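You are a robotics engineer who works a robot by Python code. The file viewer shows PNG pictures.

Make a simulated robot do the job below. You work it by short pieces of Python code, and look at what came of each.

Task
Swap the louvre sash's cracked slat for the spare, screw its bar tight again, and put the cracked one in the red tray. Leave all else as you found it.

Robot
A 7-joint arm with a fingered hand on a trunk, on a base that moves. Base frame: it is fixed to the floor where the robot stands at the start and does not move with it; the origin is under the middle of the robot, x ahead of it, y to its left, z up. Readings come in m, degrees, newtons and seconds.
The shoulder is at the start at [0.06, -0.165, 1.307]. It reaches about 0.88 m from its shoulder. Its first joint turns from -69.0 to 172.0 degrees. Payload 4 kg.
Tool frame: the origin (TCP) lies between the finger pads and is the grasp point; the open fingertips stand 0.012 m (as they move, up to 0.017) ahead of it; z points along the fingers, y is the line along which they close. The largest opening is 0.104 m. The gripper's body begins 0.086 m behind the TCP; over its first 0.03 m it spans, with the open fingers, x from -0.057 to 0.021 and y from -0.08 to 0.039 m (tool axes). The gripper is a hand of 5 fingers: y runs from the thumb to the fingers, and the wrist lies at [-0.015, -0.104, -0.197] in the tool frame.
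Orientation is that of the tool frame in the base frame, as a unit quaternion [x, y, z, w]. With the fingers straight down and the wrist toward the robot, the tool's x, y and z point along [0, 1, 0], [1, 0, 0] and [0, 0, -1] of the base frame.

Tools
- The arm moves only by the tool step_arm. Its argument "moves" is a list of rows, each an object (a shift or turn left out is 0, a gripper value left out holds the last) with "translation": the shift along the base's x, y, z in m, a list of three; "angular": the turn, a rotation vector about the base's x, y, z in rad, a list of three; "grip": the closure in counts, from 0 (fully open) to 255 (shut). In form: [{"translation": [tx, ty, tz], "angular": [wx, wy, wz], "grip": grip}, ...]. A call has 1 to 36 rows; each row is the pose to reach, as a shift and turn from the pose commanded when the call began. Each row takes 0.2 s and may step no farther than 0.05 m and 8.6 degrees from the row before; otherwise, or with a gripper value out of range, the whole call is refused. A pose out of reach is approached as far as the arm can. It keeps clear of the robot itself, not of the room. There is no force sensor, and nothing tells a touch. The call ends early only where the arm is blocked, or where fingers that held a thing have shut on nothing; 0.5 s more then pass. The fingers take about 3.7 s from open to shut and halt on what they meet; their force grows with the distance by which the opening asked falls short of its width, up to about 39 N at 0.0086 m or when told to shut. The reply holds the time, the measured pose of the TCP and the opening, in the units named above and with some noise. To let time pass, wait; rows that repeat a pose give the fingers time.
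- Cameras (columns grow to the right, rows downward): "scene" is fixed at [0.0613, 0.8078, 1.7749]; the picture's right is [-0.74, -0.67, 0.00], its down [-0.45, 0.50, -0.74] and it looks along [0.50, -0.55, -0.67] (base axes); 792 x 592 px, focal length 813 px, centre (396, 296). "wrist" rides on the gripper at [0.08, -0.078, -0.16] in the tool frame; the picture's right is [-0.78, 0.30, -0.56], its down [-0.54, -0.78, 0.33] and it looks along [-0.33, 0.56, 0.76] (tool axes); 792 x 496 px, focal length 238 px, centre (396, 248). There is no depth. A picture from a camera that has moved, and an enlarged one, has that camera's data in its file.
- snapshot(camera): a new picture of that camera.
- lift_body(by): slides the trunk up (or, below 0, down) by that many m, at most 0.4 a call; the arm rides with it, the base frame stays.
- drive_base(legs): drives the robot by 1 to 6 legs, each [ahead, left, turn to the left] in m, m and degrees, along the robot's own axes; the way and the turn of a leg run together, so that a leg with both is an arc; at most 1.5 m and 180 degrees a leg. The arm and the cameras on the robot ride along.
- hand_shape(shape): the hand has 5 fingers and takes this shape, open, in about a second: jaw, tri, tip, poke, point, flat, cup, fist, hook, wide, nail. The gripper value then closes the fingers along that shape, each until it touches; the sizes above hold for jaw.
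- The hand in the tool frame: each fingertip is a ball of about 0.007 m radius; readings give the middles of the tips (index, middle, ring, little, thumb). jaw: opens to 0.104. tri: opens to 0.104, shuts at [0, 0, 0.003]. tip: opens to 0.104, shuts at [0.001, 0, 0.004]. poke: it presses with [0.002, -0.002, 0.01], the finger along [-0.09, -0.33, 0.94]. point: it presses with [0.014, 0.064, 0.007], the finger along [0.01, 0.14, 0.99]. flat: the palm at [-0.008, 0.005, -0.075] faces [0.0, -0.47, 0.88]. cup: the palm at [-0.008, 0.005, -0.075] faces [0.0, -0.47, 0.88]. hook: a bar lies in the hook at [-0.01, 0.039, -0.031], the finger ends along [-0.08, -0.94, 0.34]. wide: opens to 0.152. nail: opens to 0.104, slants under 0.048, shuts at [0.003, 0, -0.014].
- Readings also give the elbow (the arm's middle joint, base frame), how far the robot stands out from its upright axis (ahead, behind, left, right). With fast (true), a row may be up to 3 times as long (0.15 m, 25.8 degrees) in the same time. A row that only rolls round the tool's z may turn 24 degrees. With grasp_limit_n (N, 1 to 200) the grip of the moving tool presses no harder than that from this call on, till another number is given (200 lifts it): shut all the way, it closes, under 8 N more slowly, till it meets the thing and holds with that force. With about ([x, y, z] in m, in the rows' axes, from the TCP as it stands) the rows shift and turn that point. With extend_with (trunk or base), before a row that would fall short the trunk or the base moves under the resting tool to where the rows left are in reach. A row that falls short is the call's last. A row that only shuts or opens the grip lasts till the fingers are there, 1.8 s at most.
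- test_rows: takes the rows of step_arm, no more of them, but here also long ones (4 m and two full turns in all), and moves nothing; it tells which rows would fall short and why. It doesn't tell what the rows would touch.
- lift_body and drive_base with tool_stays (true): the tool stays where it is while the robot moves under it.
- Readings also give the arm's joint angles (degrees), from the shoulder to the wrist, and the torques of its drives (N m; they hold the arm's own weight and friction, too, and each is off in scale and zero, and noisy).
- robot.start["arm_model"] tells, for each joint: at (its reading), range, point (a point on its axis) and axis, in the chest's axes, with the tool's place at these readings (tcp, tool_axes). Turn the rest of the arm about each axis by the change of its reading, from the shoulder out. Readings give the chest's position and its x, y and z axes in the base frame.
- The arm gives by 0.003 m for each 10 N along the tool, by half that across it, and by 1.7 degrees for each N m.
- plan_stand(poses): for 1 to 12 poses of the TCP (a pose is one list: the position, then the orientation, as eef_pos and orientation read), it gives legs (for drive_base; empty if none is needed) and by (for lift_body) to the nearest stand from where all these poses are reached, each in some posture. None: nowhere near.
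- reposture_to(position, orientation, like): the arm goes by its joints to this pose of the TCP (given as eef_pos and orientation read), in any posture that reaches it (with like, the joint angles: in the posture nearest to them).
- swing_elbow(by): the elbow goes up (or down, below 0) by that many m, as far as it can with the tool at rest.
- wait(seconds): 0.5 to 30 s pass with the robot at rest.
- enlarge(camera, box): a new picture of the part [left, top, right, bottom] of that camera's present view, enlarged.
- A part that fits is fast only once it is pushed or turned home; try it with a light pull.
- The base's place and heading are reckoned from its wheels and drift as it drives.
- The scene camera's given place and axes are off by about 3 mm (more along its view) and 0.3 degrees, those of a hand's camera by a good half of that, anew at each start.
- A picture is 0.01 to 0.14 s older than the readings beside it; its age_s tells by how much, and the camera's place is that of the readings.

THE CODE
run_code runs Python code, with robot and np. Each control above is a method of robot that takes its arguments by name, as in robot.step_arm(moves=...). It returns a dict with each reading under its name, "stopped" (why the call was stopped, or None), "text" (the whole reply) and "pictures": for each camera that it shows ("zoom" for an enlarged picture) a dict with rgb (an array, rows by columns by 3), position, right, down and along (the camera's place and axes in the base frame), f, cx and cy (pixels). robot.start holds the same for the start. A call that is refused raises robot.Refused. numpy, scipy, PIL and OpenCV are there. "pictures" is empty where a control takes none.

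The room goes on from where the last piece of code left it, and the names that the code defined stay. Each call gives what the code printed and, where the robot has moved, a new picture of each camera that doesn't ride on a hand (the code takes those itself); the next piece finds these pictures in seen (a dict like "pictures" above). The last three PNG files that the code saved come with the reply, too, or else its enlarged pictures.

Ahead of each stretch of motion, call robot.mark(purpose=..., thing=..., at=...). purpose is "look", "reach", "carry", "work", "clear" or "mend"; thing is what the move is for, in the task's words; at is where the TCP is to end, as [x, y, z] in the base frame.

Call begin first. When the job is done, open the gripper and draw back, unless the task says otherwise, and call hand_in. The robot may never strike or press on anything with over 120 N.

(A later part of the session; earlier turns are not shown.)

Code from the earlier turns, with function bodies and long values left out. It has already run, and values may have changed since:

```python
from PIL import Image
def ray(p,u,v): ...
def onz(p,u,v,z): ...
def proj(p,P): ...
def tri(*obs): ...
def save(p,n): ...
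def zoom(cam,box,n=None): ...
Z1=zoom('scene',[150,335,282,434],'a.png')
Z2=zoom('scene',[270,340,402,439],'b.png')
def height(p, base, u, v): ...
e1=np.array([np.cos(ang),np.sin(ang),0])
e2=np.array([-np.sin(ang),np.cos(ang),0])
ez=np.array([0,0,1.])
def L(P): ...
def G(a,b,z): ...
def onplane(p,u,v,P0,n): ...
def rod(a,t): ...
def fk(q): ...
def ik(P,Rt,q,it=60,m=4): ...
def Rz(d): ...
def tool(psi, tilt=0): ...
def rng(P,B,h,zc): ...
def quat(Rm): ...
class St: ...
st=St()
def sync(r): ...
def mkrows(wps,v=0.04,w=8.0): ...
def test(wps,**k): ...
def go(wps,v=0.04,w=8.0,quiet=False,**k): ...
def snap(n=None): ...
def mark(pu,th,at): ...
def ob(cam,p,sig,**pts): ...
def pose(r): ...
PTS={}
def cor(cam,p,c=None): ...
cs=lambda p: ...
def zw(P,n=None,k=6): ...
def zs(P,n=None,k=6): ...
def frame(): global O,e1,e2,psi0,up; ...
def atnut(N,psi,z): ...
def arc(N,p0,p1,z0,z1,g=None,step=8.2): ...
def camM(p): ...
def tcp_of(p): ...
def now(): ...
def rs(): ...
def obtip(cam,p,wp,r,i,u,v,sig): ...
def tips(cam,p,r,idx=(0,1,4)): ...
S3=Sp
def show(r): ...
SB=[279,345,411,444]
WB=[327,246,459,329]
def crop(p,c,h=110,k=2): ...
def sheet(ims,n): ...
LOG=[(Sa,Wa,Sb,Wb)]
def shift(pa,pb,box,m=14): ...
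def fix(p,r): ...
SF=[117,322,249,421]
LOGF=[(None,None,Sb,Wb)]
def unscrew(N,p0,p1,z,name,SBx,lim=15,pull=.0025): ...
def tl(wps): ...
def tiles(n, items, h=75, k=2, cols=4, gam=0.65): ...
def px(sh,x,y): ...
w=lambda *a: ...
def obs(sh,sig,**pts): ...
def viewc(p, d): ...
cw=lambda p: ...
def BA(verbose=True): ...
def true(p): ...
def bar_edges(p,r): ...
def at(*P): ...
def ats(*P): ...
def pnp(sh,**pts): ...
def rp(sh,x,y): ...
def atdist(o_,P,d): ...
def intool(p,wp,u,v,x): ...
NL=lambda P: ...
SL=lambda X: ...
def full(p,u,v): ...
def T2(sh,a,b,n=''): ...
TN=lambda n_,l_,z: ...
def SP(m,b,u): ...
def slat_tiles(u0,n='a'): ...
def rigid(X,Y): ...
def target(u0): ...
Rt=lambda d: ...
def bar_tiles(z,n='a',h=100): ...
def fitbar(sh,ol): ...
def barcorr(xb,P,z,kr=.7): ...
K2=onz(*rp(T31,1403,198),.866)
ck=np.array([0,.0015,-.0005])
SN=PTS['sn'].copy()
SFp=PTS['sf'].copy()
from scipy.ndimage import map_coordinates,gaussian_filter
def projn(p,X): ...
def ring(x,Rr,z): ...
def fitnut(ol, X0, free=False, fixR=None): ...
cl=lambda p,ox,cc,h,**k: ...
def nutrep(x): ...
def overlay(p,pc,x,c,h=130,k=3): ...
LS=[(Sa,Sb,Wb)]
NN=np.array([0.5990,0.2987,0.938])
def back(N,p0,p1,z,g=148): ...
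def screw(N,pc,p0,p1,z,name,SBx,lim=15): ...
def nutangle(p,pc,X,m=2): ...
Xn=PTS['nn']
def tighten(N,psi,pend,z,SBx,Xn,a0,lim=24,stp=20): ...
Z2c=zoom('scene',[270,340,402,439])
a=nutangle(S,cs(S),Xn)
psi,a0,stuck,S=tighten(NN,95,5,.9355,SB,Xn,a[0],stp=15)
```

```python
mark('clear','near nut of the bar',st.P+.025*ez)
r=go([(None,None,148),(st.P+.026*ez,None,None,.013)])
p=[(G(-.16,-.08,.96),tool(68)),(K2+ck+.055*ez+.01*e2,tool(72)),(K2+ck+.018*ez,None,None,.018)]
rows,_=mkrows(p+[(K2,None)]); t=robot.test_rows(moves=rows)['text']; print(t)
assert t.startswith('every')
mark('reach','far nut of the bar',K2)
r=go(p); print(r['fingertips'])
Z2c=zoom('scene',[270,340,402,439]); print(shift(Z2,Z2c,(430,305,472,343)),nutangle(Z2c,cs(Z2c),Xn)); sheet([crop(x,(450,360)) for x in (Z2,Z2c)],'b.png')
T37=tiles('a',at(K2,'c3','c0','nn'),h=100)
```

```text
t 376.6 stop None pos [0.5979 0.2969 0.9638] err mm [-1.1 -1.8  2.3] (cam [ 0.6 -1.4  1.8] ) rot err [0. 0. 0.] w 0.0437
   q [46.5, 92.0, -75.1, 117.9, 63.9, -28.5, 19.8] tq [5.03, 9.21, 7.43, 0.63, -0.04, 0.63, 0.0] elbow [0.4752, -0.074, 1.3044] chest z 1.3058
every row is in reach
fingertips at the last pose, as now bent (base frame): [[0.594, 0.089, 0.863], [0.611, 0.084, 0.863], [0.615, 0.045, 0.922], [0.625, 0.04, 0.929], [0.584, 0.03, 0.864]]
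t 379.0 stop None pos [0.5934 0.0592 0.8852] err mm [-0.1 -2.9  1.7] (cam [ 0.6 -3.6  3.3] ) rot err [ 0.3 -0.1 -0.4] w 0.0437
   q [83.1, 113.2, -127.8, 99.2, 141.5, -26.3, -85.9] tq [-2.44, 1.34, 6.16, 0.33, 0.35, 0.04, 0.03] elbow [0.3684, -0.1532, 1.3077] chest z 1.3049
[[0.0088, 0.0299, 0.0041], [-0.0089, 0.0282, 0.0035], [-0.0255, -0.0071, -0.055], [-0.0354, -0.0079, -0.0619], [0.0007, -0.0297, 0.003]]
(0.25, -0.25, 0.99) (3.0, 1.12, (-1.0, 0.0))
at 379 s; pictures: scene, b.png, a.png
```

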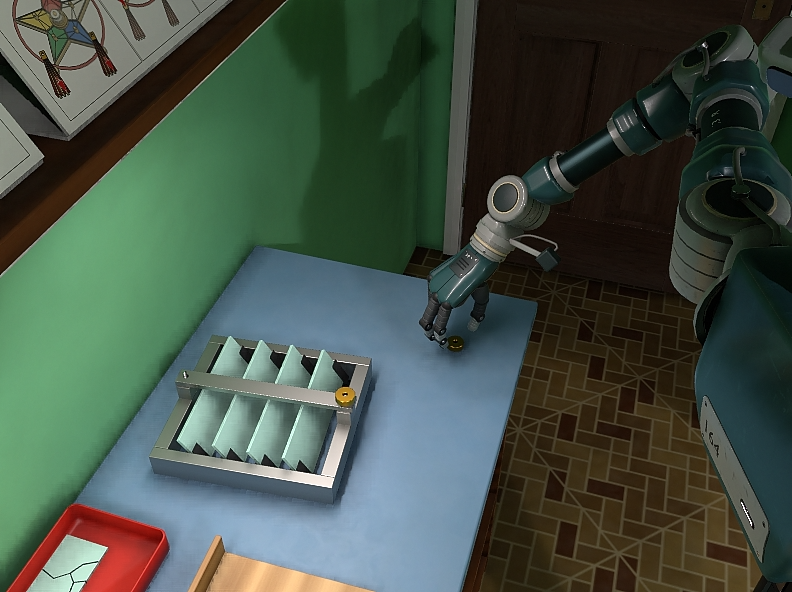

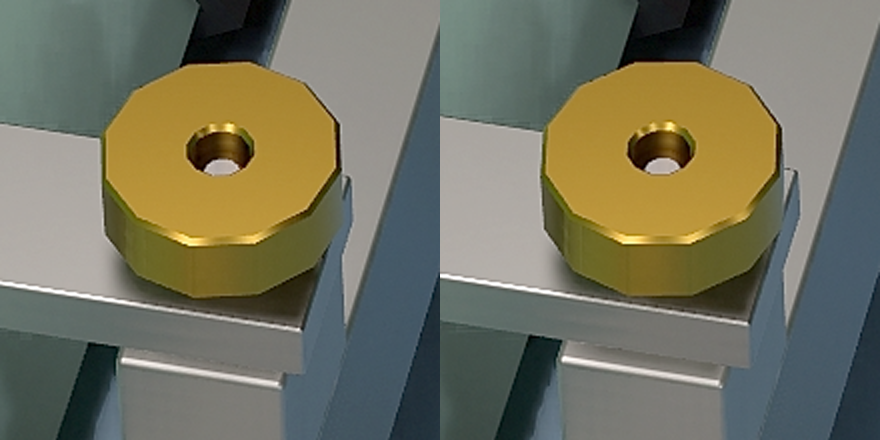

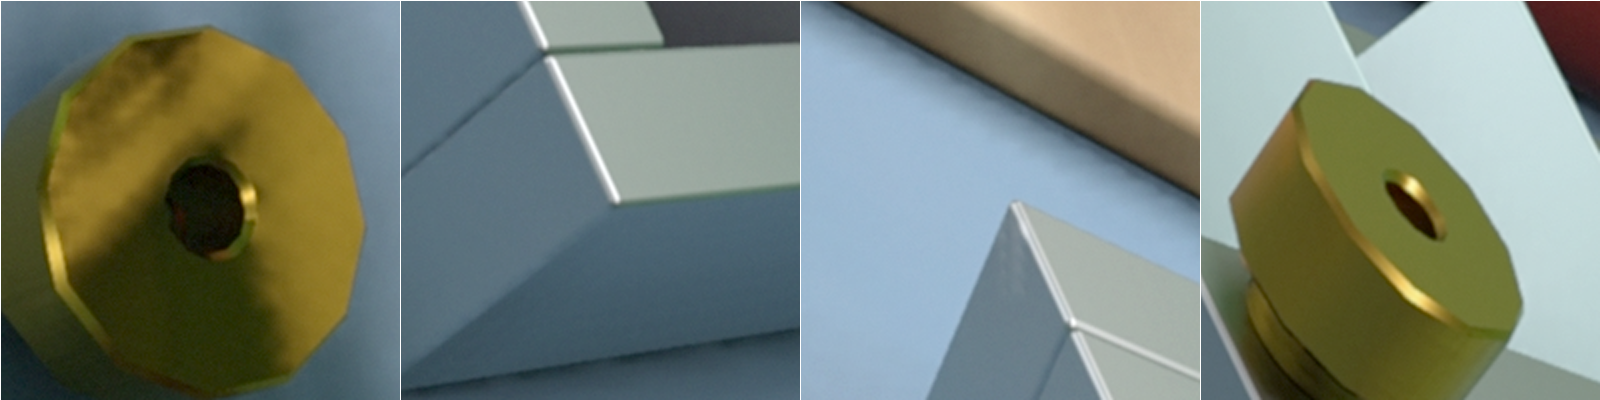

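```python
P,Rm=pnp(T37,K2=(211,208),c3=(617,205),c0=(1015,201),nn=(1416,204))
d=K2-.0016*ez-P
r=go([(st.P+d,None,160,.007),(None,None,255)],grasp_limit_n=15); f=r['fingertips']; print(f)
W38=fix(zoom('wrist',WB),r)
assert (f[0][1]+f[1][1])/2-f[4][1]>.03
P0=st.P.copy(); cf=np.array([0,.0012,0])
p=[(P0+.015*ez,None,None,.008),(P0+.075*ez+.02*e1+.01*e2,tool(74),None,.03),(G(.07,-.04,.975),tool(96),None,.04),(SFp+cf+.968*ez,tool(100),None,.02),(SFp+cf+.9525*ez,None,None,.006)]
rows,_=mkrows(p+[(SFp+.94*ez,None)]); t=robot.test_rows(moves=rows)['text']; print(t)
assert t.startswith('every')
mark('carry','far nut of the bar',SFp+.941*ez)
r=go(p); print(r['fingertips'])
W39=fix(zoom('wrist',WB),r);S39=zoom('scene',SF); sheet([crop(W39,(380,260),130),crop(S39,(390,260),130)],'b.png'); snap('c.png')
T39=tiles('a',at('c2','c1','nn','t2r'),h=100)
```

```text
true [-0.2419 -0.2033  0.8852] cmd [-0.2404 -0.2012  0.8835] rot vs cmd [ 0.26  0.04 -0.32] res [ 0.7  0.3 -1.7 -0.1  0.3  0.2  0.4 -0.5]
t 381.4 stop None pos [0.5928 0.0602 0.8629] err mm [-0.9 -2.9  0.2] (cam [ 1.3 -4.7  1.9] ) rot err [ 0.2 -0.1 -0.4] w 0.0202
   q [88.3, 111.4, -134.8, 96.7, 144.0, -24.9, -89.4] tq [-2.29, -0.31, 6.26, 0.38, 0.38, -0.01, 0.02] elbow [0.3773, -0.1469, 1.2963] chest z 1.3049
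[[0.0091, 0.0182, 0.0035], [-0.0082, 0.0173, 0.0044], [-0.025, -0.0067, -0.0611], [-0.0362, -0.008, -0.0664], [-0.0001, -0.0165, 0.0034]]
every row is in reach
fingertips at the last pose, as now bent (base frame): [[0.788, 0.43, 0.937], [0.805, 0.432, 0.937], [0.825, 0.411, 1.002], [0.836, 0.412, 1.007], [0.803, 0.397, 0.938]]
t 386.8 stop None pos [0.7996 0.4148 0.9534] err mm [ 0.2 -2.1  0.9] (cam [ 0.1 -2.9  0.9] ) rot err [-0.3 -0.1 -0.4] w 0.0191
   q [75.0, 46.4, -92.8, 33.0, 133.7, -63.4, -81.5] tq [16.78, 2.56, 5.16, -1.08, 0.84, 0.12, 0.01] elbow [0.5542, 0.1674, 1.2403] chest z 1.3058
[[0.009, 0.0168, 0.0037], [-0.0082, 0.0173, 0.0044], [-0.0253, -0.0056, -0.0657], [-0.0369, -0.0049, -0.0704], [-0.0012, -0.0169, 0.0034]]
at 387 s; pictures: scene, b.png, c.png, a.png
```

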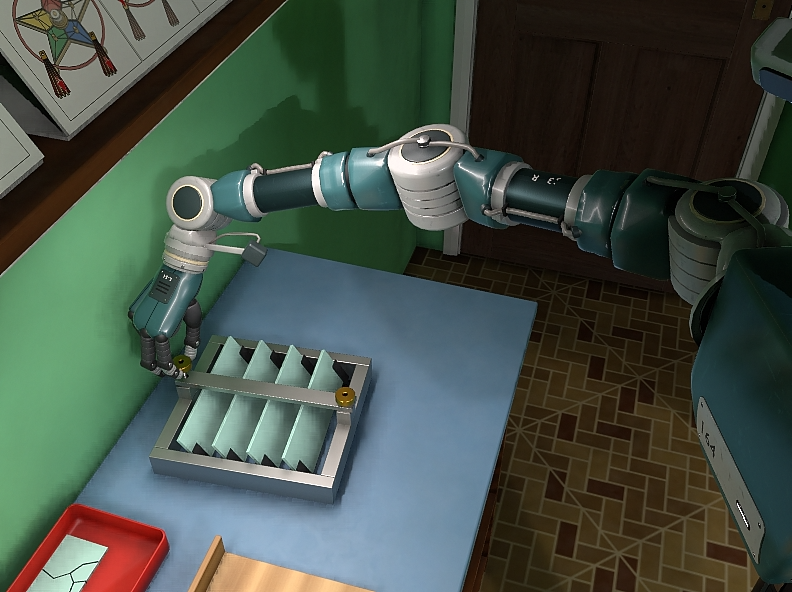

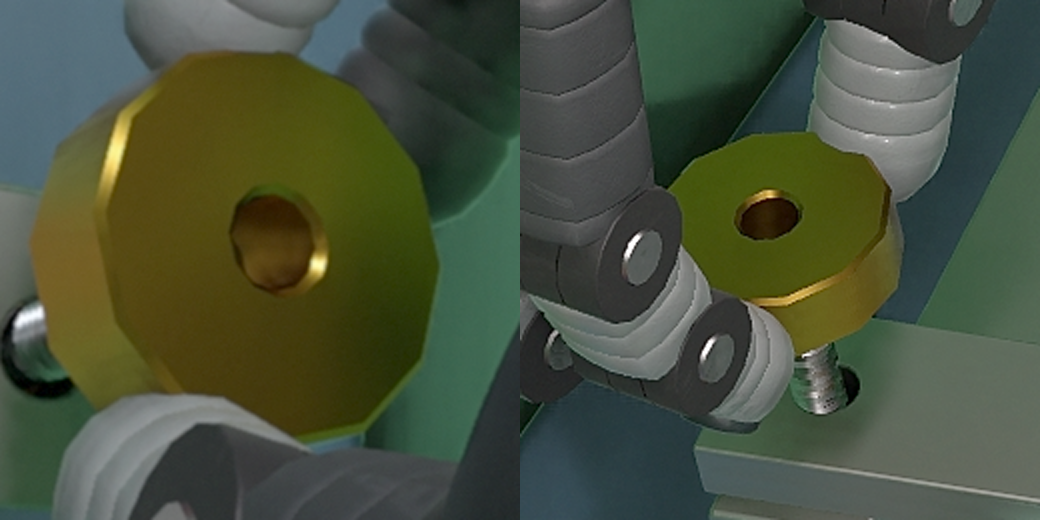

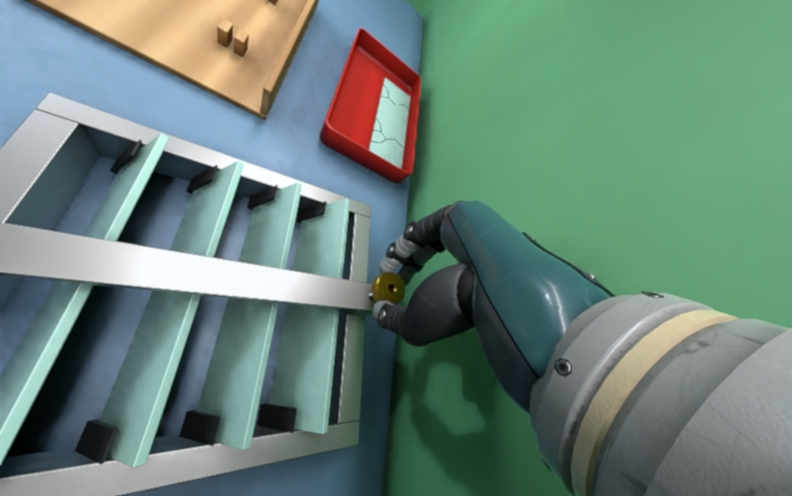

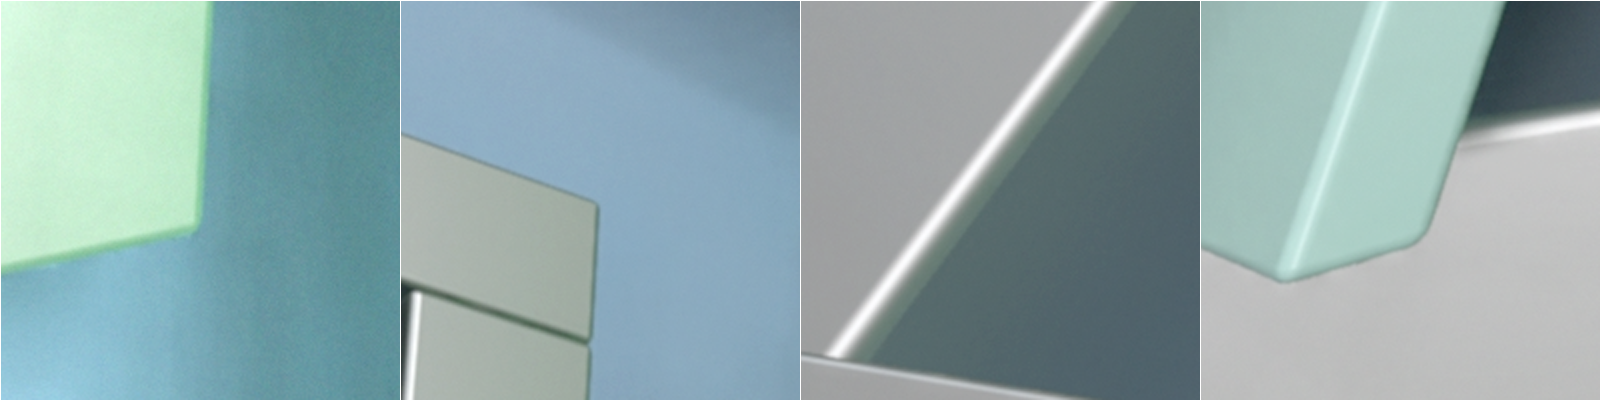

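```python
P,Rm=pnp(T39,c2=(198,231),c1=(599,204),t2r=(1351,263))
x=fitnut(cl(cw(W39),0,(380,260),130,c=[(279,241)],t=[(96,209),(114,318),(122,115),(186,56),(354,89),(416,166),(440,264),(423,365),(367,432)],b=[(30,235),(56,145),(49,340)])+cl(cs(S39),520,(390,260),130,c=[(769,214)],t=[(779,306),(840,285),(884,238),(891,186)],b=[(853,334),(897,287)]),SFp+.954*ez)
Rn,bot=nutrep(x)
d=SFp+.936*ez-bot; print(d)
assert np.linalg.norm(d[:2])<.004 and np.degrees(np.linalg.norm(x[3:5]))<3
r=go([(st.P+d,None)]); print(r['fingertips'])
W40=fix(zoom('wrist',WB),r);S40=zoom('scene',SF); sheet([crop(W40,(380,260),130),crop(S40,(390,260),130)],'b.png')
T40=tiles('a',at('c2','c1','c0','t2r'),h=100)
```

```text
true [0.1162 0.0001 0.952 ] cmd [0.1166 0.001  0.9525] rot vs cmd [-0.25 -0.2  -0.52] res [-0.1  0.8 -0.5 -0.5  0.3 -0.3]
rms 1.8 tilt [-1.3482 -0.777  -0.0825] []
top [0.116  0.0014 0.9548] bottom [0.116  0.001  0.9393]
[ 0.0005 -0.0009 -0.0033]
t 387.5 stop None pos [0.7996 0.4151 0.9495] err mm [-0.3 -1.   0.3] (cam [ 0.  -2.8  0.7] ) rot err [-0.3 -0.1 -0.4] w 0.0186
   q [74.6, 45.9, -92.5, 32.0, 133.9, -63.6, -82.2] tq [16.34, 3.42, 5.11, -0.59, 0.77, 0.19, -0.01] elbow [0.556, 0.1683, 1.2407] chest z 1.3058
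[[0.0078, 0.0185, 0.0039], [-0.0082, 0.0173, 0.0044], [-0.0253, -0.0056, -0.0657], [-0.0369, -0.0049, -0.0704], [-0.0012, -0.0169, 0.0034]]
at 388 s; pictures: scene, b.png, a.png
```

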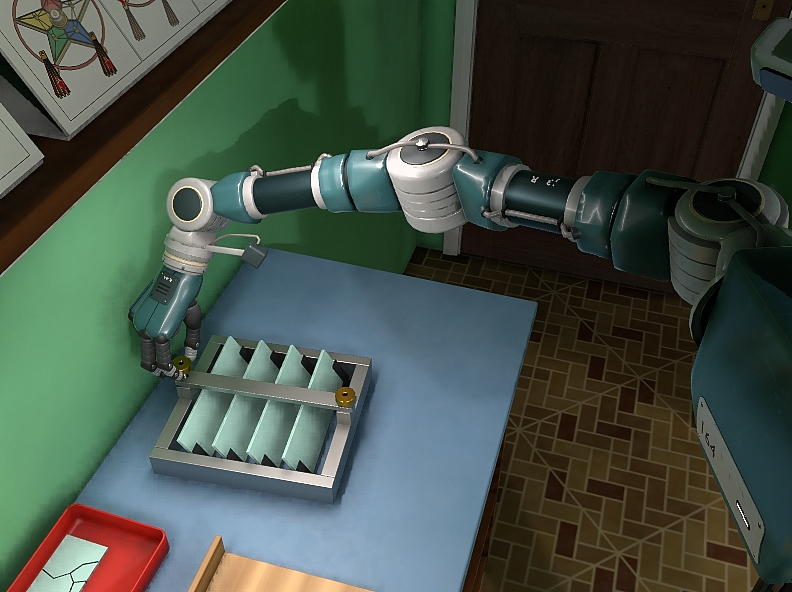

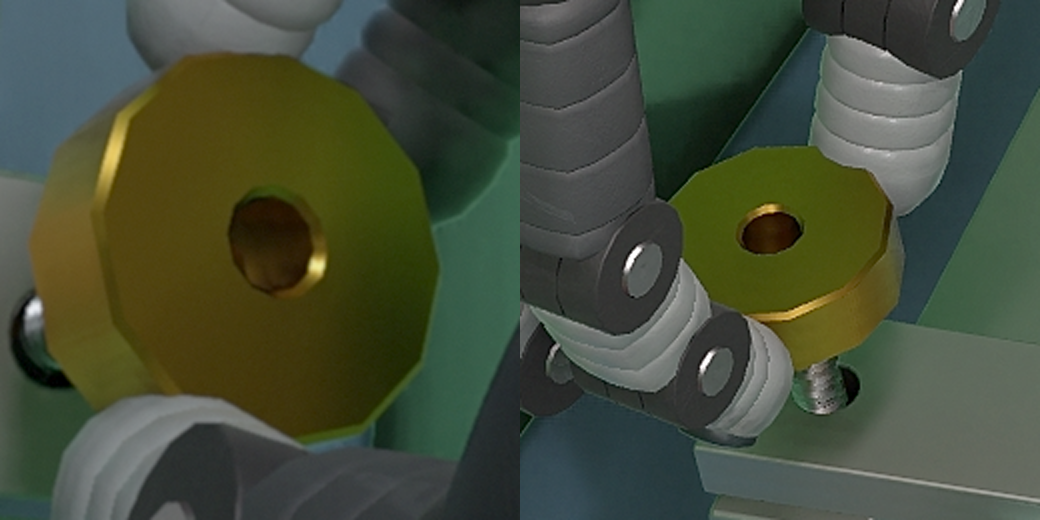

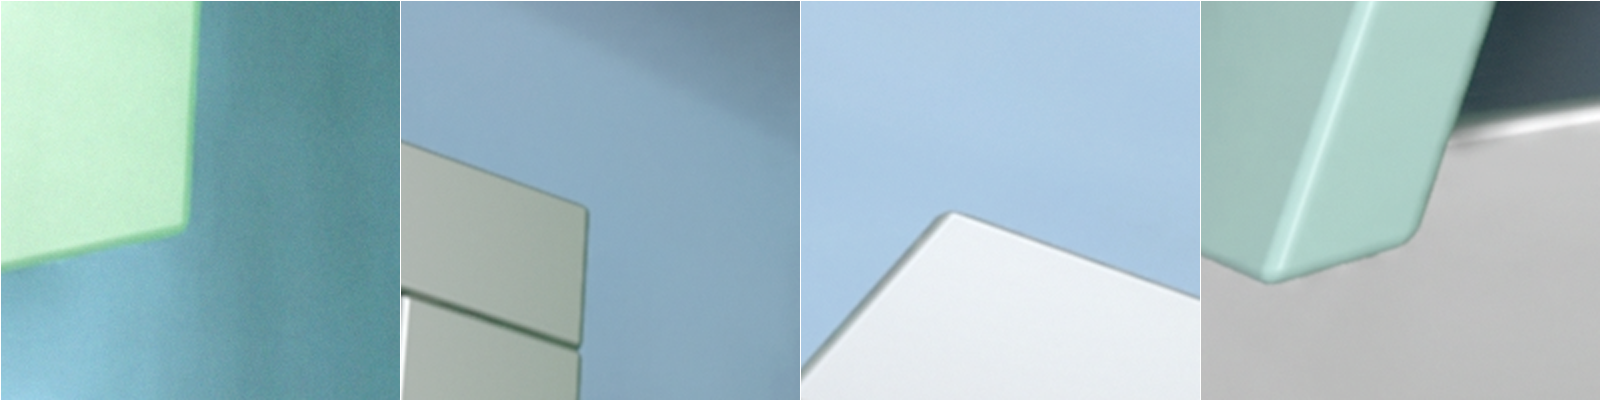

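```python
P,Rm=pnp(T40,c2=(187,232),c1=(588,208),c0=(946,211),t2r=(1338,264))
X,e=tri((cw(W40),250+277/2,130+242/2),(cs(S40),260+(770-520)/2,130+228/2)); print(L(X),e)
d=SFp-(X-.0155*Rn[:,2]*.7); d[2]=0; print(d)
assert np.linalg.norm(d)<.0015
r=go([(st.P+d-.0003*ez,None),(st.P+d+(.9465-X[2])*ez,None,None,.0015)])
S41=zoom('scene',SF); s=shift(S40,S41,(365,228,405,260),m=30); X2=onplane(cs(S41),385+s[0],244+s[1],SN,e2); print(s,L(X2))
W41=fix(zoom('wrist',WB),r); sheet([crop(W41,(380,260),130),crop(S41,(390,260),130)],'b.png')
```

```text
true [ 0.1169 -0.0001  0.9492] cmd [ 0.1165 -0.      0.9492] rot vs cmd [-0.27  0.09 -0.5 ] res [ 0.1  1.8  0.2  0.6 -0.8 -0.   0.5 -1.3]
[0.1165 0.0008 0.9521] [array([0.9, 0.1]), array([0.6, 0.3])]
[-0.0002 -0.0008  0.    ]
t 389.0 stop None pos [0.8002 0.4132 0.9451] err mm [ 0.5 -2.1  1.6] (cam [ 1.2 -1.6  1.6] ) rot err [-0.3 -0.1 -0.4] w 0.0193
   q [73.9, 45.5, -92.0, 31.2, 134.0, -63.6, -82.9] tq [16.39, 3.84, 4.6, -0.63, 0.7, 0.21, 0.05] elbow [0.5536, 0.1746, 1.2353] chest z 1.3058
(7.25, 12.75, 0.94) [ 0.1161 -0.      0.9472]
at 389 s; pictures: scene, b.png
```

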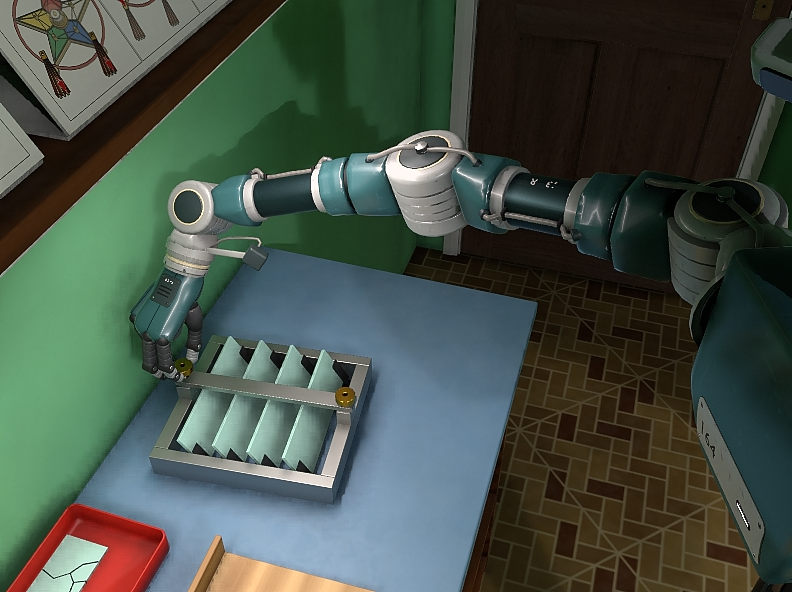

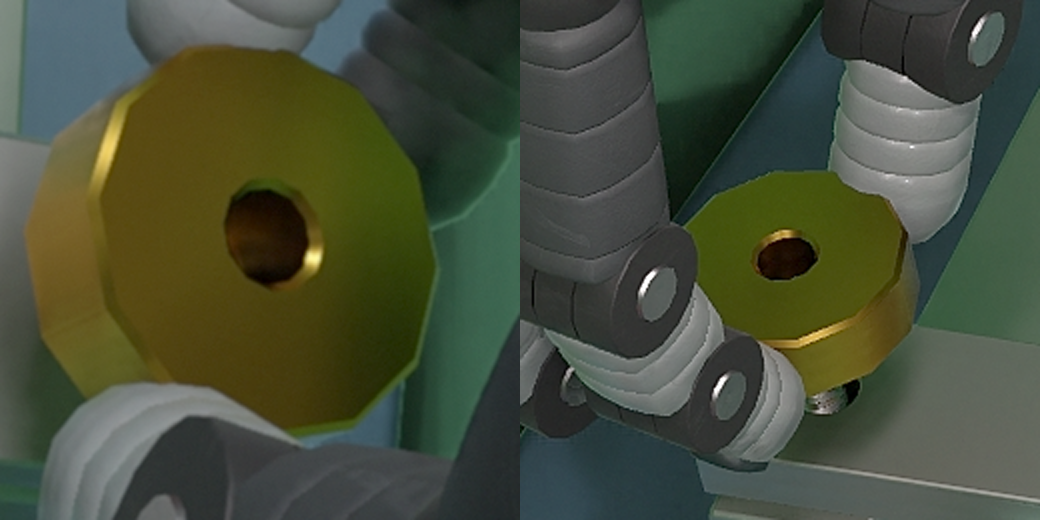

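```python
z0=st.P[2]-.006
mark('work','screw on the far nut of the bar',SFp+z0*ez)
r=go([(st.P-.006*ez,None,None,.0016)])
Sa=zoom('scene',SF); s=shift(S40,Sa,(365,228,405,260),m=40); X2=onplane(cs(Sa),385+s[0],244+s[1],SN,e2); print(s,L(X2))
assert X2[2]<.9432
NF=np.array([0.7998,0.4165,0.9385]); N0=st.P.copy()
n=17; wps=[atnut(N0+(NF-N0)*i/n,100-135*i/n,z0-.0006*i/n) for i in range(1,n+1)]
rows,_=mkrows(wps); t=robot.test_rows(moves=rows)['text']; print(t)
assert t.startswith('every')
r=go(wps); print(r['fingertips'])
mark('reach','far nut of the bar',[NF[0],NF[1],.9398])
r=back(NF,-35,100,.9398,150); show(r)
Sb=zoom('scene',SF); print(shift(Sa,Sb,(374,254,416,292)),shift(LOGF[9][2],Sb,(374,254,416,292)))
sheet([crop(x,(396,300)) for x in (Sa,Sb,LOGF[9][2])],'a.png'); LF=[Sa,Sb]
```

```text
t 390.2 stop None pos [0.7998 0.4137 0.9411] err mm [ 0.1 -1.6  3.6] (cam [ 0.8 -0.3  2.3] ) rot err [-0.1 -0.  -0.1] w 0.0194
   q [73.2, 44.7, -91.4, 29.5, 134.3, -64.1, -84.2] tq [14.35, 2.81, 4.09, -0.5, 0.57, -0.27, 0.02] elbow [0.5509, 0.1764, 1.2319] chest z 1.3059
(10.75, 26.75, 0.96) [ 0.1161 -0.      0.9424]
every row is in reach
fingertips at the last pose, as now bent (base frame): [[0.819, 0.411, 0.934], [0.809, 0.398, 0.934], [0.782, 0.397, 1.004], [0.775, 0.387, 1.009], [0.786, 0.424, 0.935]]
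t 394.1 stop None pos [0.7981 0.4158 0.9389] err mm [-1.7 -0.7  2. ] (cam [-0.3 -1.4  2.2] ) rot err [ 0.1 -0.2  0. ] w 0.0204
   q [85.3, 39.8, -115.2, 59.5, 63.6, -74.5, 113.4] tq [15.53, 0.42, 4.82, -2.28, -0.61, -0.27, 0.08] elbow [0.5574, 0.2105, 1.2742] chest z 1.3071
[[0.0092, 0.0176, 0.0039], [-0.0088, 0.0155, 0.0029], [-0.0253, -0.0056, -0.0657], [-0.0369, -0.0049, -0.0704], [0.0004, -0.0182, 0.0021]]
t 397.1 stop None pos [0.7995 0.4156 0.941 ] err mm [-0.3 -0.9  1.2] (cam [-0.2 -2.7  1.8] ) rot err [ 0.2 -0.2 -0. ] w 0.0422
   q [70.9, 44.8, -83.3, 29.9, 127.4, -65.3, -82.9] tq [16.8, 2.86, 4.26, -0.12, 0.68, 0.18, 0.07] elbow [0.5505, 0.1742, 1.2232] chest z 1.3072
(0.5, 1.0, 0.97) (0.25, 0.0, 0.98)
at 397 s; pictures: scene, a.png
```

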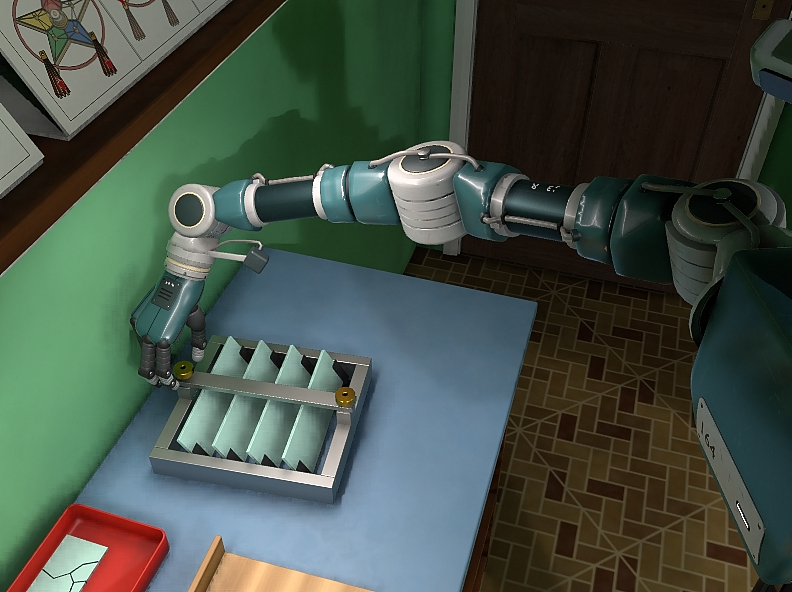

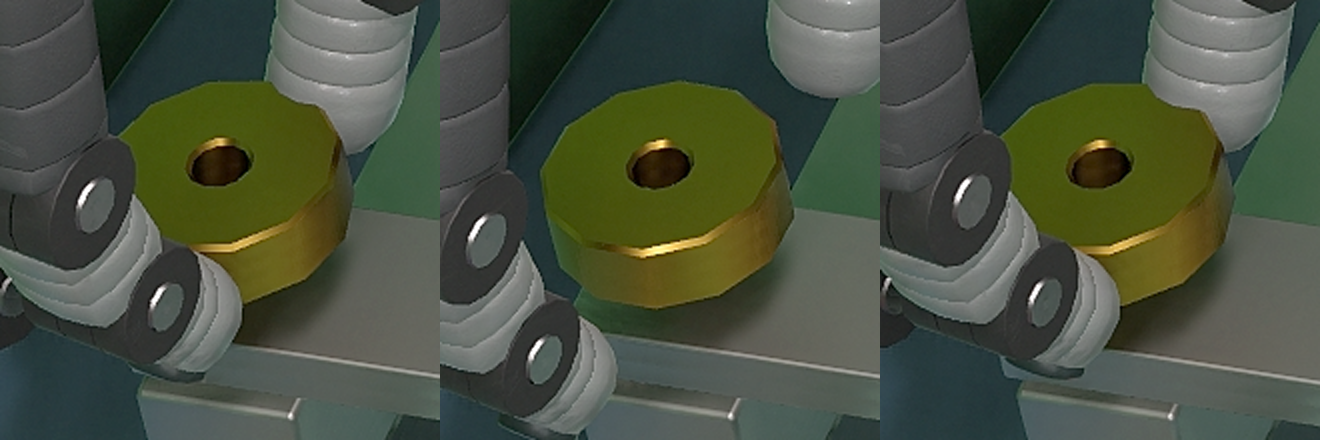

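```python
Xf=PTS['nf']; print('orig',nutangle(Z1,cs(Z1),Xf))
left=1340
for k in range(9):
    z=.9360+left/360*.001
    mark('work','screw on the far nut of the bar',[NF[0],NF[1],z-.0004])
    r=go([(None,None,255)]+arc(NF,100,-36,z,z-.0004),grasp_limit_n=15); left-=136
    mark('reach','far nut of the bar',[NF[0],NF[1],z-.0004])
    r=back(NF,-36,100,z-.0004,150)
    LF.append(zoom('scene',SF)); d=int(left/135*1.05); s=shift(LF[-2],LF[-1],(378,264-d,420,302-d)); print(left,s,nutangle(LF[-1],cs(LF[-1]),Xf+left/360e3*ez))
    if not(.4<s[1]<2): break
print(shift(LOGF[0][2],LF[-1],(378,264,420,302)))
sheet([crop(x,(396,300)) for x in (LF[1],LF[-1],LOGF[0][2])],'a.png')
```

```text
orig (0.0, 1.24, (0.0, 0.0))
t 402.6 stop None pos [0.7972 0.4166 0.9408] err mm [-2.6  0.1  1.5] (cam [-0.4 -2.2  2. ] ) rot err [0.3 0.3 0. ] w 0.021
   q [83.0, 40.3, -109.8, 59.1, 60.8, -77.2, 112.6] tq [17.88, 2.55, 5.19, -3.23, -1.45, -0.36, 0.08] elbow [0.557, 0.2063, 1.267] chest z 1.305
1204 (0.25, 1.0, 0.98) (4.0, 1.23, (0.0, 0.0))
t 412.2 stop None pos [0.7978 0.4165 0.9393] err mm [-2.   0.   0.4] (cam [-2.1 -1.8  0.4] ) rot err [-0.3  0.3 -0.4] w 0.0212
   q [79.2, 40.8, -102.2, 58.7, 56.0, -80.0, 110.9] tq [17.29, 2.67, 5.33, -0.88, -0.74, -0.28, 0.02] elbow [0.5527, 0.2046, 1.2527] chest z 1.3057
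1068 (0.5, 1.0, 0.98) (16.0, 1.19, (0.0, 0.0))
t 421.6 stop None pos [0.7977 0.4154 0.9397] err mm [-2.1 -1.1  1.1] (cam [-0.8 -0.9  1.1] ) rot err [ 0.1  0.1 -0.3] w 0.0201
   q [78.3, 41.1, -100.3, 59.0, 54.6, -80.3, 110.8] tq [19.18, 0.74, 6.39, -1.02, -1.12, -0.01, 0.06] elbow [0.5536, 0.1998, 1.2484] chest z 1.3064
932 (0.25, 1.0, 0.98) (5.0, 1.22, (0.0, 0.0))
t 430.7 stop None pos [0.7972 0.416  0.9375] err mm [-2.6 -0.5 -0.7] (cam [-0.9 -0.4  1.3] ) rot err [-0.   0.3  0. ] w 0.0215
   q [78.6, 41.1, -100.8, 58.9, 55.2, -80.2, 110.4] tq [19.31, 1.95, 6.59, -2.08, -1.42, -0.08, 0.19] elbow [0.5527, 0.2012, 1.2473] chest z 1.3049
796 (0.25, 1.0, 0.97) (15.0, 1.19, (0.0, 0.0))
t 439.9 stop None pos [0.7981 0.4161 0.939 ] err mm [-1.7 -0.4  1.2] (cam [-1.  -0.2  0.8] ) rot err [ 0.1 -0.1  0.1] w 0.0203
   q [77.7, 41.1, -99.3, 58.9, 53.8, -80.3, 110.4] tq [18.72, 1.42, 6.74, -1.51, -1.36, 0.32, 0.23] elbow [0.5521, 0.1987, 1.2483] chest z 1.3055
660 (0.5, 1.0, 0.97) (5.0, 1.22, (0.0, 0.0))
t 449.7 stop None pos [0.7996 0.4156 0.9386] err mm [-0.2 -0.9  1.2] (cam [-0.1 -2.8  0.7] ) rot err [0.1 0.1 0.1] w 0.0172
   q [77.7, 41.2, -99.4, 58.7, 54.1, -80.2, 110.1] tq [17.19, 2.19, 5.76, -1.67, -1.11, -0.02, 0.06] elbow [0.5523, 0.2014, 1.2495] chest z 1.3058
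524 (0.5, 1.0, 0.97) (15.0, 1.19, (0.0, 0.0))
t 459.4 stop None pos [0.7996 0.4137 0.9373] err mm [-0.2 -2.8  0.2] (cam [ 0.2 -1.4  1. ] ) rot err [-0.   0.3 -0.4] w 0.0181
   q [76.8, 41.1, -97.4, 58.6, 52.8, -81.3, 110.1] tq [18.24, -0.09, 6.83, -0.1, -0.63, 0.08, 0.06] elbow [0.553, 0.2005, 1.2403] chest z 1.3064
388 (0.5, 1.0, 0.95) (3.0, 1.22, (0.0, 0.0))
t 468.7 stop None pos [0.7994 0.4149 0.9367] err mm [-0.4 -1.6  0. ] (cam [ 0.4 -1.2  1.4] ) rot err [-0.1 -0.1 -0.4] w 0.0189
   q [79.0, 40.7, -102.2, 58.7, 55.8, -79.8, 111.3] tq [15.66, 0.55, 5.65, 0.36, 0.04, -0.45, -0.09] elbow [0.553, 0.2014, 1.2516] chest z 1.3061
252 (0.0, 1.0, 0.95) (15.0, 1.2, (0.0, 0.0))
t 478.1 stop None pos [0.799  0.414  0.9387] err mm [-0.8 -2.5  2.4] (cam [-0.1 -1.4  1.2] ) rot err [-0.1  0.1 -0.5] w 0.0194
   q [78.5, 40.8, -101.2, 58.6, 55.2, -80.2, 111.1] tq [16.75, 0.3, 6.24, 0.17, -0.31, -0.21, -0.02] elbow [0.5514, 0.2009, 1.2486] chest z 1.3054
116 (0.5, 1.0, 0.96) (3.0, 1.23, (0.0, 0.0))
(0.25, 0.0, 0.94)
at 482 s; pictures: scene, a.png
```

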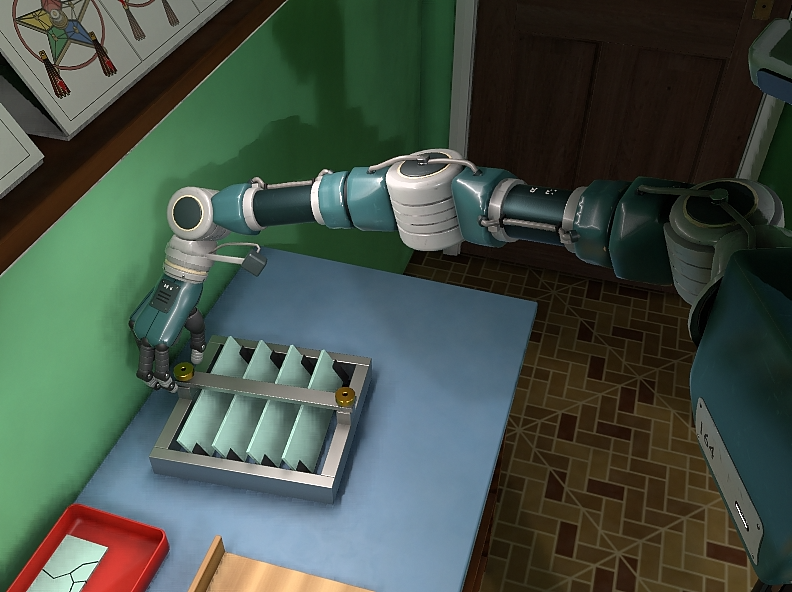

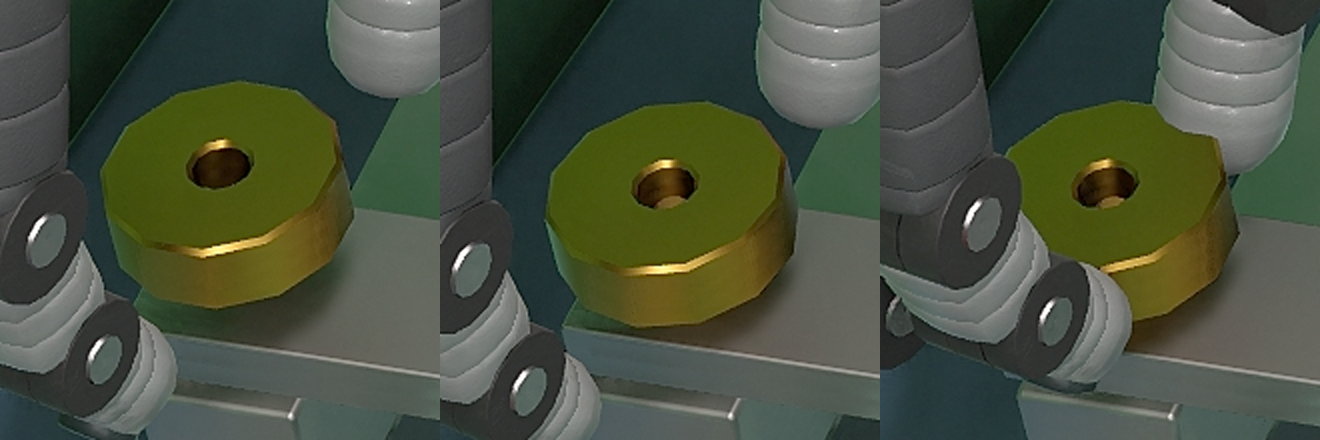

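```python
mark('work','screw on the far nut of the bar',[NF[0],NF[1],.9355])
r=go([(None,None,255)]+arc(NF,100,-36,.9358,.9354),grasp_limit_n=22)
mark('reach','far nut of the bar',[NF[0],NF[1],.9353])
r=back(NF,-36,85,.9353,150)
S=zoom('scene',SF); a=nutangle(S,cs(S),Xf); print(a,shift(LF[-1],S,(378,264,420,302)))
mark('work','tighten the far nut of the bar',[NF[0],NF[1],.9353])
r=go([(None,None,255)],grasp_limit_n=24)
psi,a0,stuck,S=tighten(NF,85,-5,.9353,SF,Xf,a[0],stp=15)
```

```text
t 487.1 stop None pos [0.7991 0.4153 0.9354] err mm [-0.7 -1.2  0. ] (cam [ 1.6 -2.2  1.6] ) rot err [-0.1 -0.1 -0.3] w 0.0178
   q [78.4, 40.8, -100.8, 58.6, 54.9, -80.2, 110.7] tq [14.64, 0.33, 5.38, 0.53, 0.45, -0.07, -0.01] elbow [0.5531, 0.2031, 1.2468] chest z 1.3047
(16.0, 1.22, (0.0, 0.0)) (0.5, 1.0, 0.91)
t 493.4 stop None pos [0.801  0.4141 0.9367] err mm [ 1.2 -2.4  1.4] (cam [ 0.3 -0.9  1.5] ) rot err [ 0.4  0.2 -0.2] w 0.0189
   q [67.5, 52.0, -80.3, 45.7, 119.2, -51.6, -61.4] tq [14.58, 5.65, 5.54, -0.45, 0.37, 0.13, 0.02] elbow [0.5524, 0.1311, 1.2243] chest z 1.3057
70 (6.0, 1.17, (0.0, 1.0)) nut turned 10.0 [0.0078, 0.0154, 0.0041] [-0.0099, 0.0161, 0.0049] [-0.0019, -0.018, 0.002] [-0.04, 0.63, -0.03]
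55 (27.0, 1.12, (0.0, 1.0)) nut turned 9.0 [0.0078, 0.0154, 0.0041] [-0.0085, 0.0141, 0.0033] [-0.001, -0.0173, 0.0019] [0.66, 0.61, 0.21]
40 (24.0, 1.13, (0.0, 0.0)) nut turned 3.0 [0.0078, 0.0154, 0.0041] [-0.0079, 0.0158, 0.0037] [-0.0052, -0.0187, 0.0018] [0.52, 0.65, 0.27]
25 (11.0, 1.14, (0.0, 0.0)) nut turned 13.0 [0.0089, 0.0165, 0.0039] [-0.0079, 0.0158, 0.0037] [-0.004, -0.0183, 0.0015] [0.21, 0.73, 0.32]
10 (24.0, 1.36, (2.0, -2.0)) nut turned 17.0 [0.0066, 0.009, 0.0035] [-0.0102, 0.0092, 0.0037] [0.0141, 0.0045, -0.0047] [0.37, -0.8, -0.12]
-5 (14.0, 1.22, (2.0, 2.0)) nut turned 10.0 [0.0028, 0.0081, 0.004] [-0.012, 0.0061, 0.0028] [0.0122, 0.0061, -0.0028] [1.77, -0.71, -0.22]
at 500 s; pictures: scene, a.png
```

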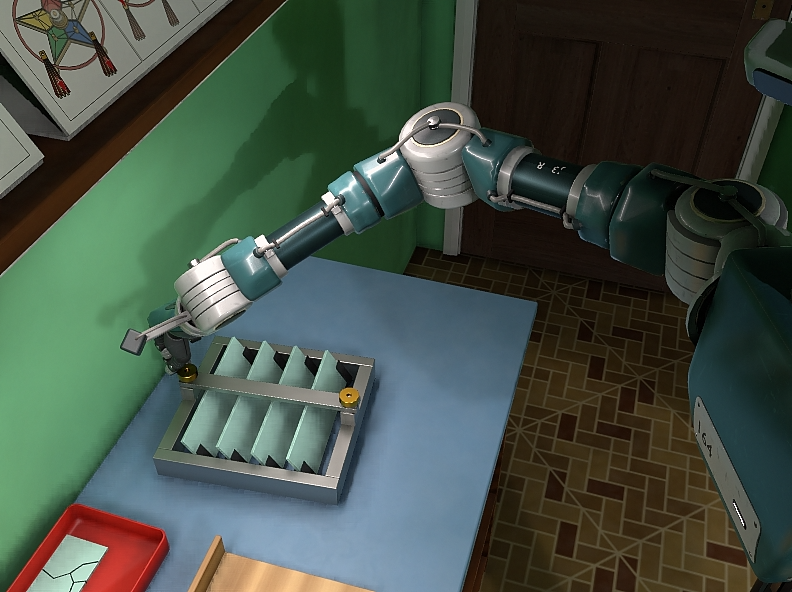

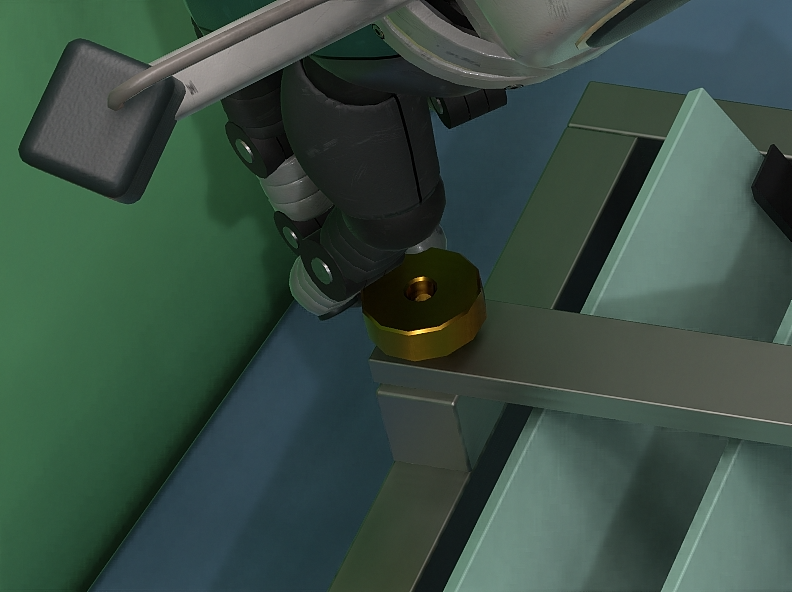

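```python
show(st.r)
im=np.array(Image.open('b.png')); Image.fromarray(np.vstack([im[:,:1020],im[:,1020:]])).save('c.png')
zoom('wrist',[310,230,486,340],'a.png'); Sx=zoom('scene',[130,310,400,512],'b.png')
```

```text
t 500.3 stop None pos [0.8037 0.417  0.937 ] err mm [3.9 0.5 1.7] (cam [ 5.5 -1.1  1.7] ) rot err [ 0.5 -0.5 -0.1] w 0.0033
   q [78.7, 51.2, -101.6, 71.8, 48.2, -62.4, 91.0] tq [10.62, -0.86, 4.94, 2.98, 1.77, -0.71, -0.22] elbow [0.5575, 0.1429, 1.2542] chest z 1.3047
at 500 s; pictures: c.png, a.png, b.png
```

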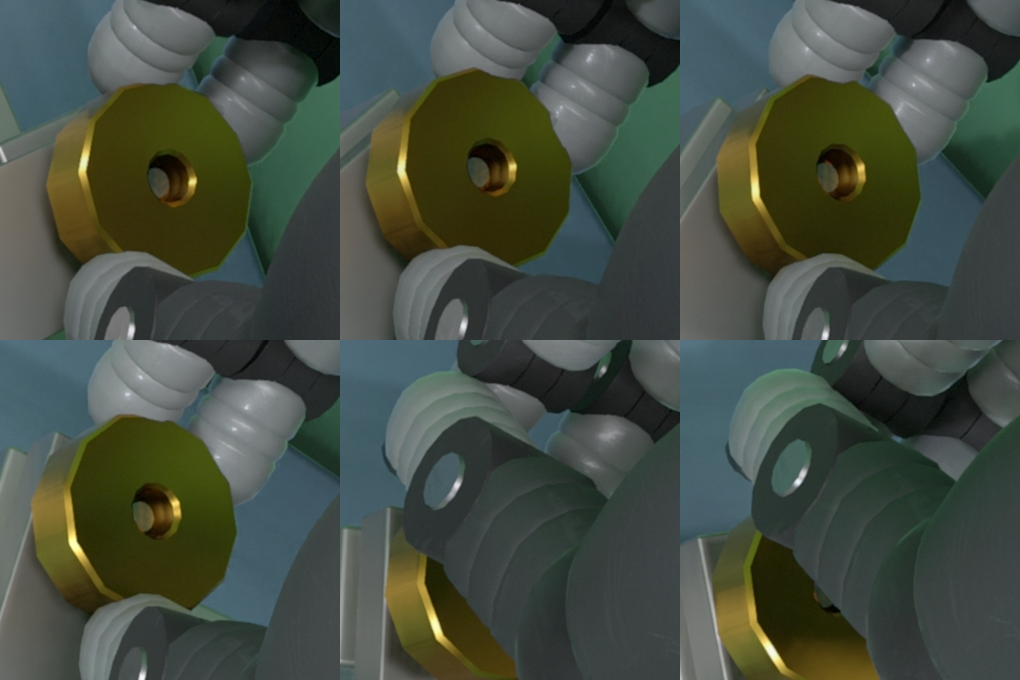

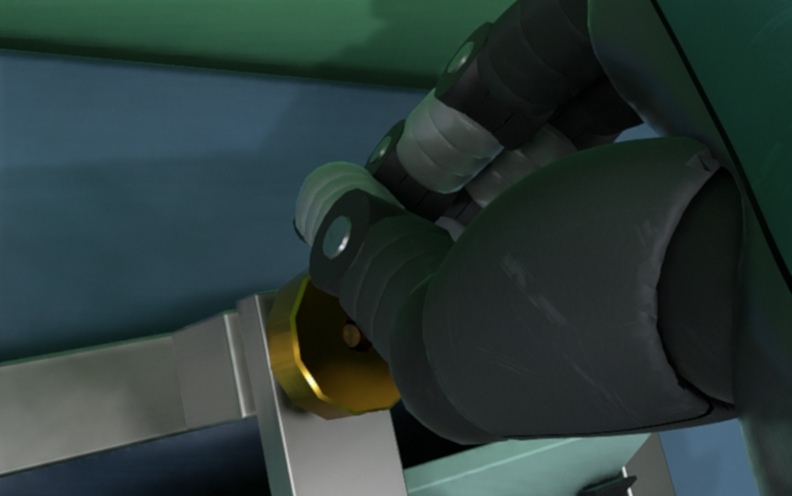

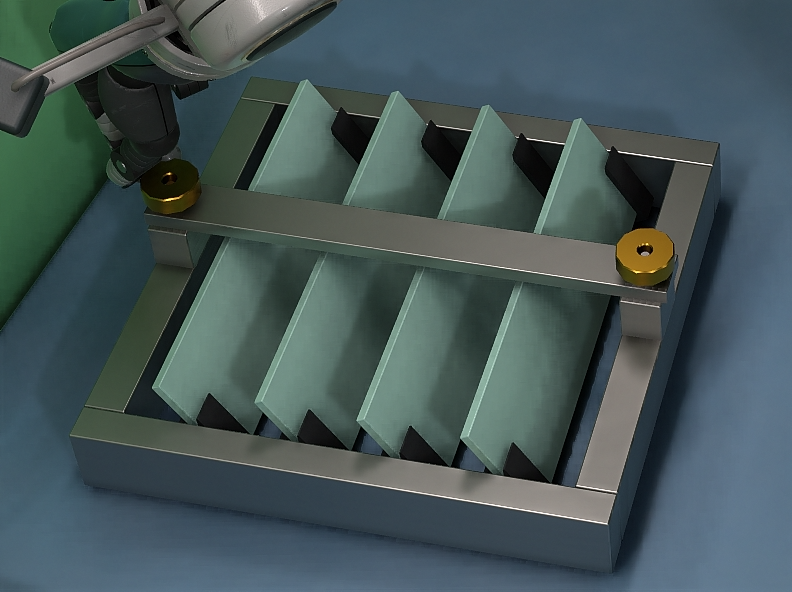

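```python
mark('mend','far nut of the bar',st.P+.022*ez)
P0=st.P.copy(); dx=np.array([.007,.001,0])
r=go([(P0+dx+.002*ez,None,None,.004),(P0+dx+.02*ez,None,None,.009),(P0-.006*e1+.024*ez,tool(80),148)]); print(r['fingertips'])
S42=zoom('scene',SF,'b.png'); W42=fix(zoom('wrist',WB,'c.png'),r)
T42=tiles('a',ats(*[PTS[k]-.006*e1 for k in('c0','c1','c3','nn')])+at(*[PTS[k]-.006*e1 for k in('c0','c1','c2','nf')]))
```

```text
t 504.5 stop None pos [0.7939 0.4117 0.9594] err mm [-0.7 -1.8  0.1] (cam [-0.5 -1.5  0.8] ) rot err [-0.1  0.1 -0.4] w 0.0443
   q [71.8, 57.0, -86.1, 55.5, 116.0, -47.0, -48.9] tq [14.12, 3.54, 7.04, -0.1, 0.53, 0.48, -0.01] elbow [0.5515, 0.1068, 1.2438] chest z 1.3056
[[0.0083, 0.0289, 0.0042], [-0.0084, 0.0293, 0.0042], [-0.0249, -0.0071, -0.0565], [-0.0374, -0.0082, -0.0618], [0.0, -0.0294, 0.003]]
at 505 s; pictures: scene, b.png, c.png, a.png
```

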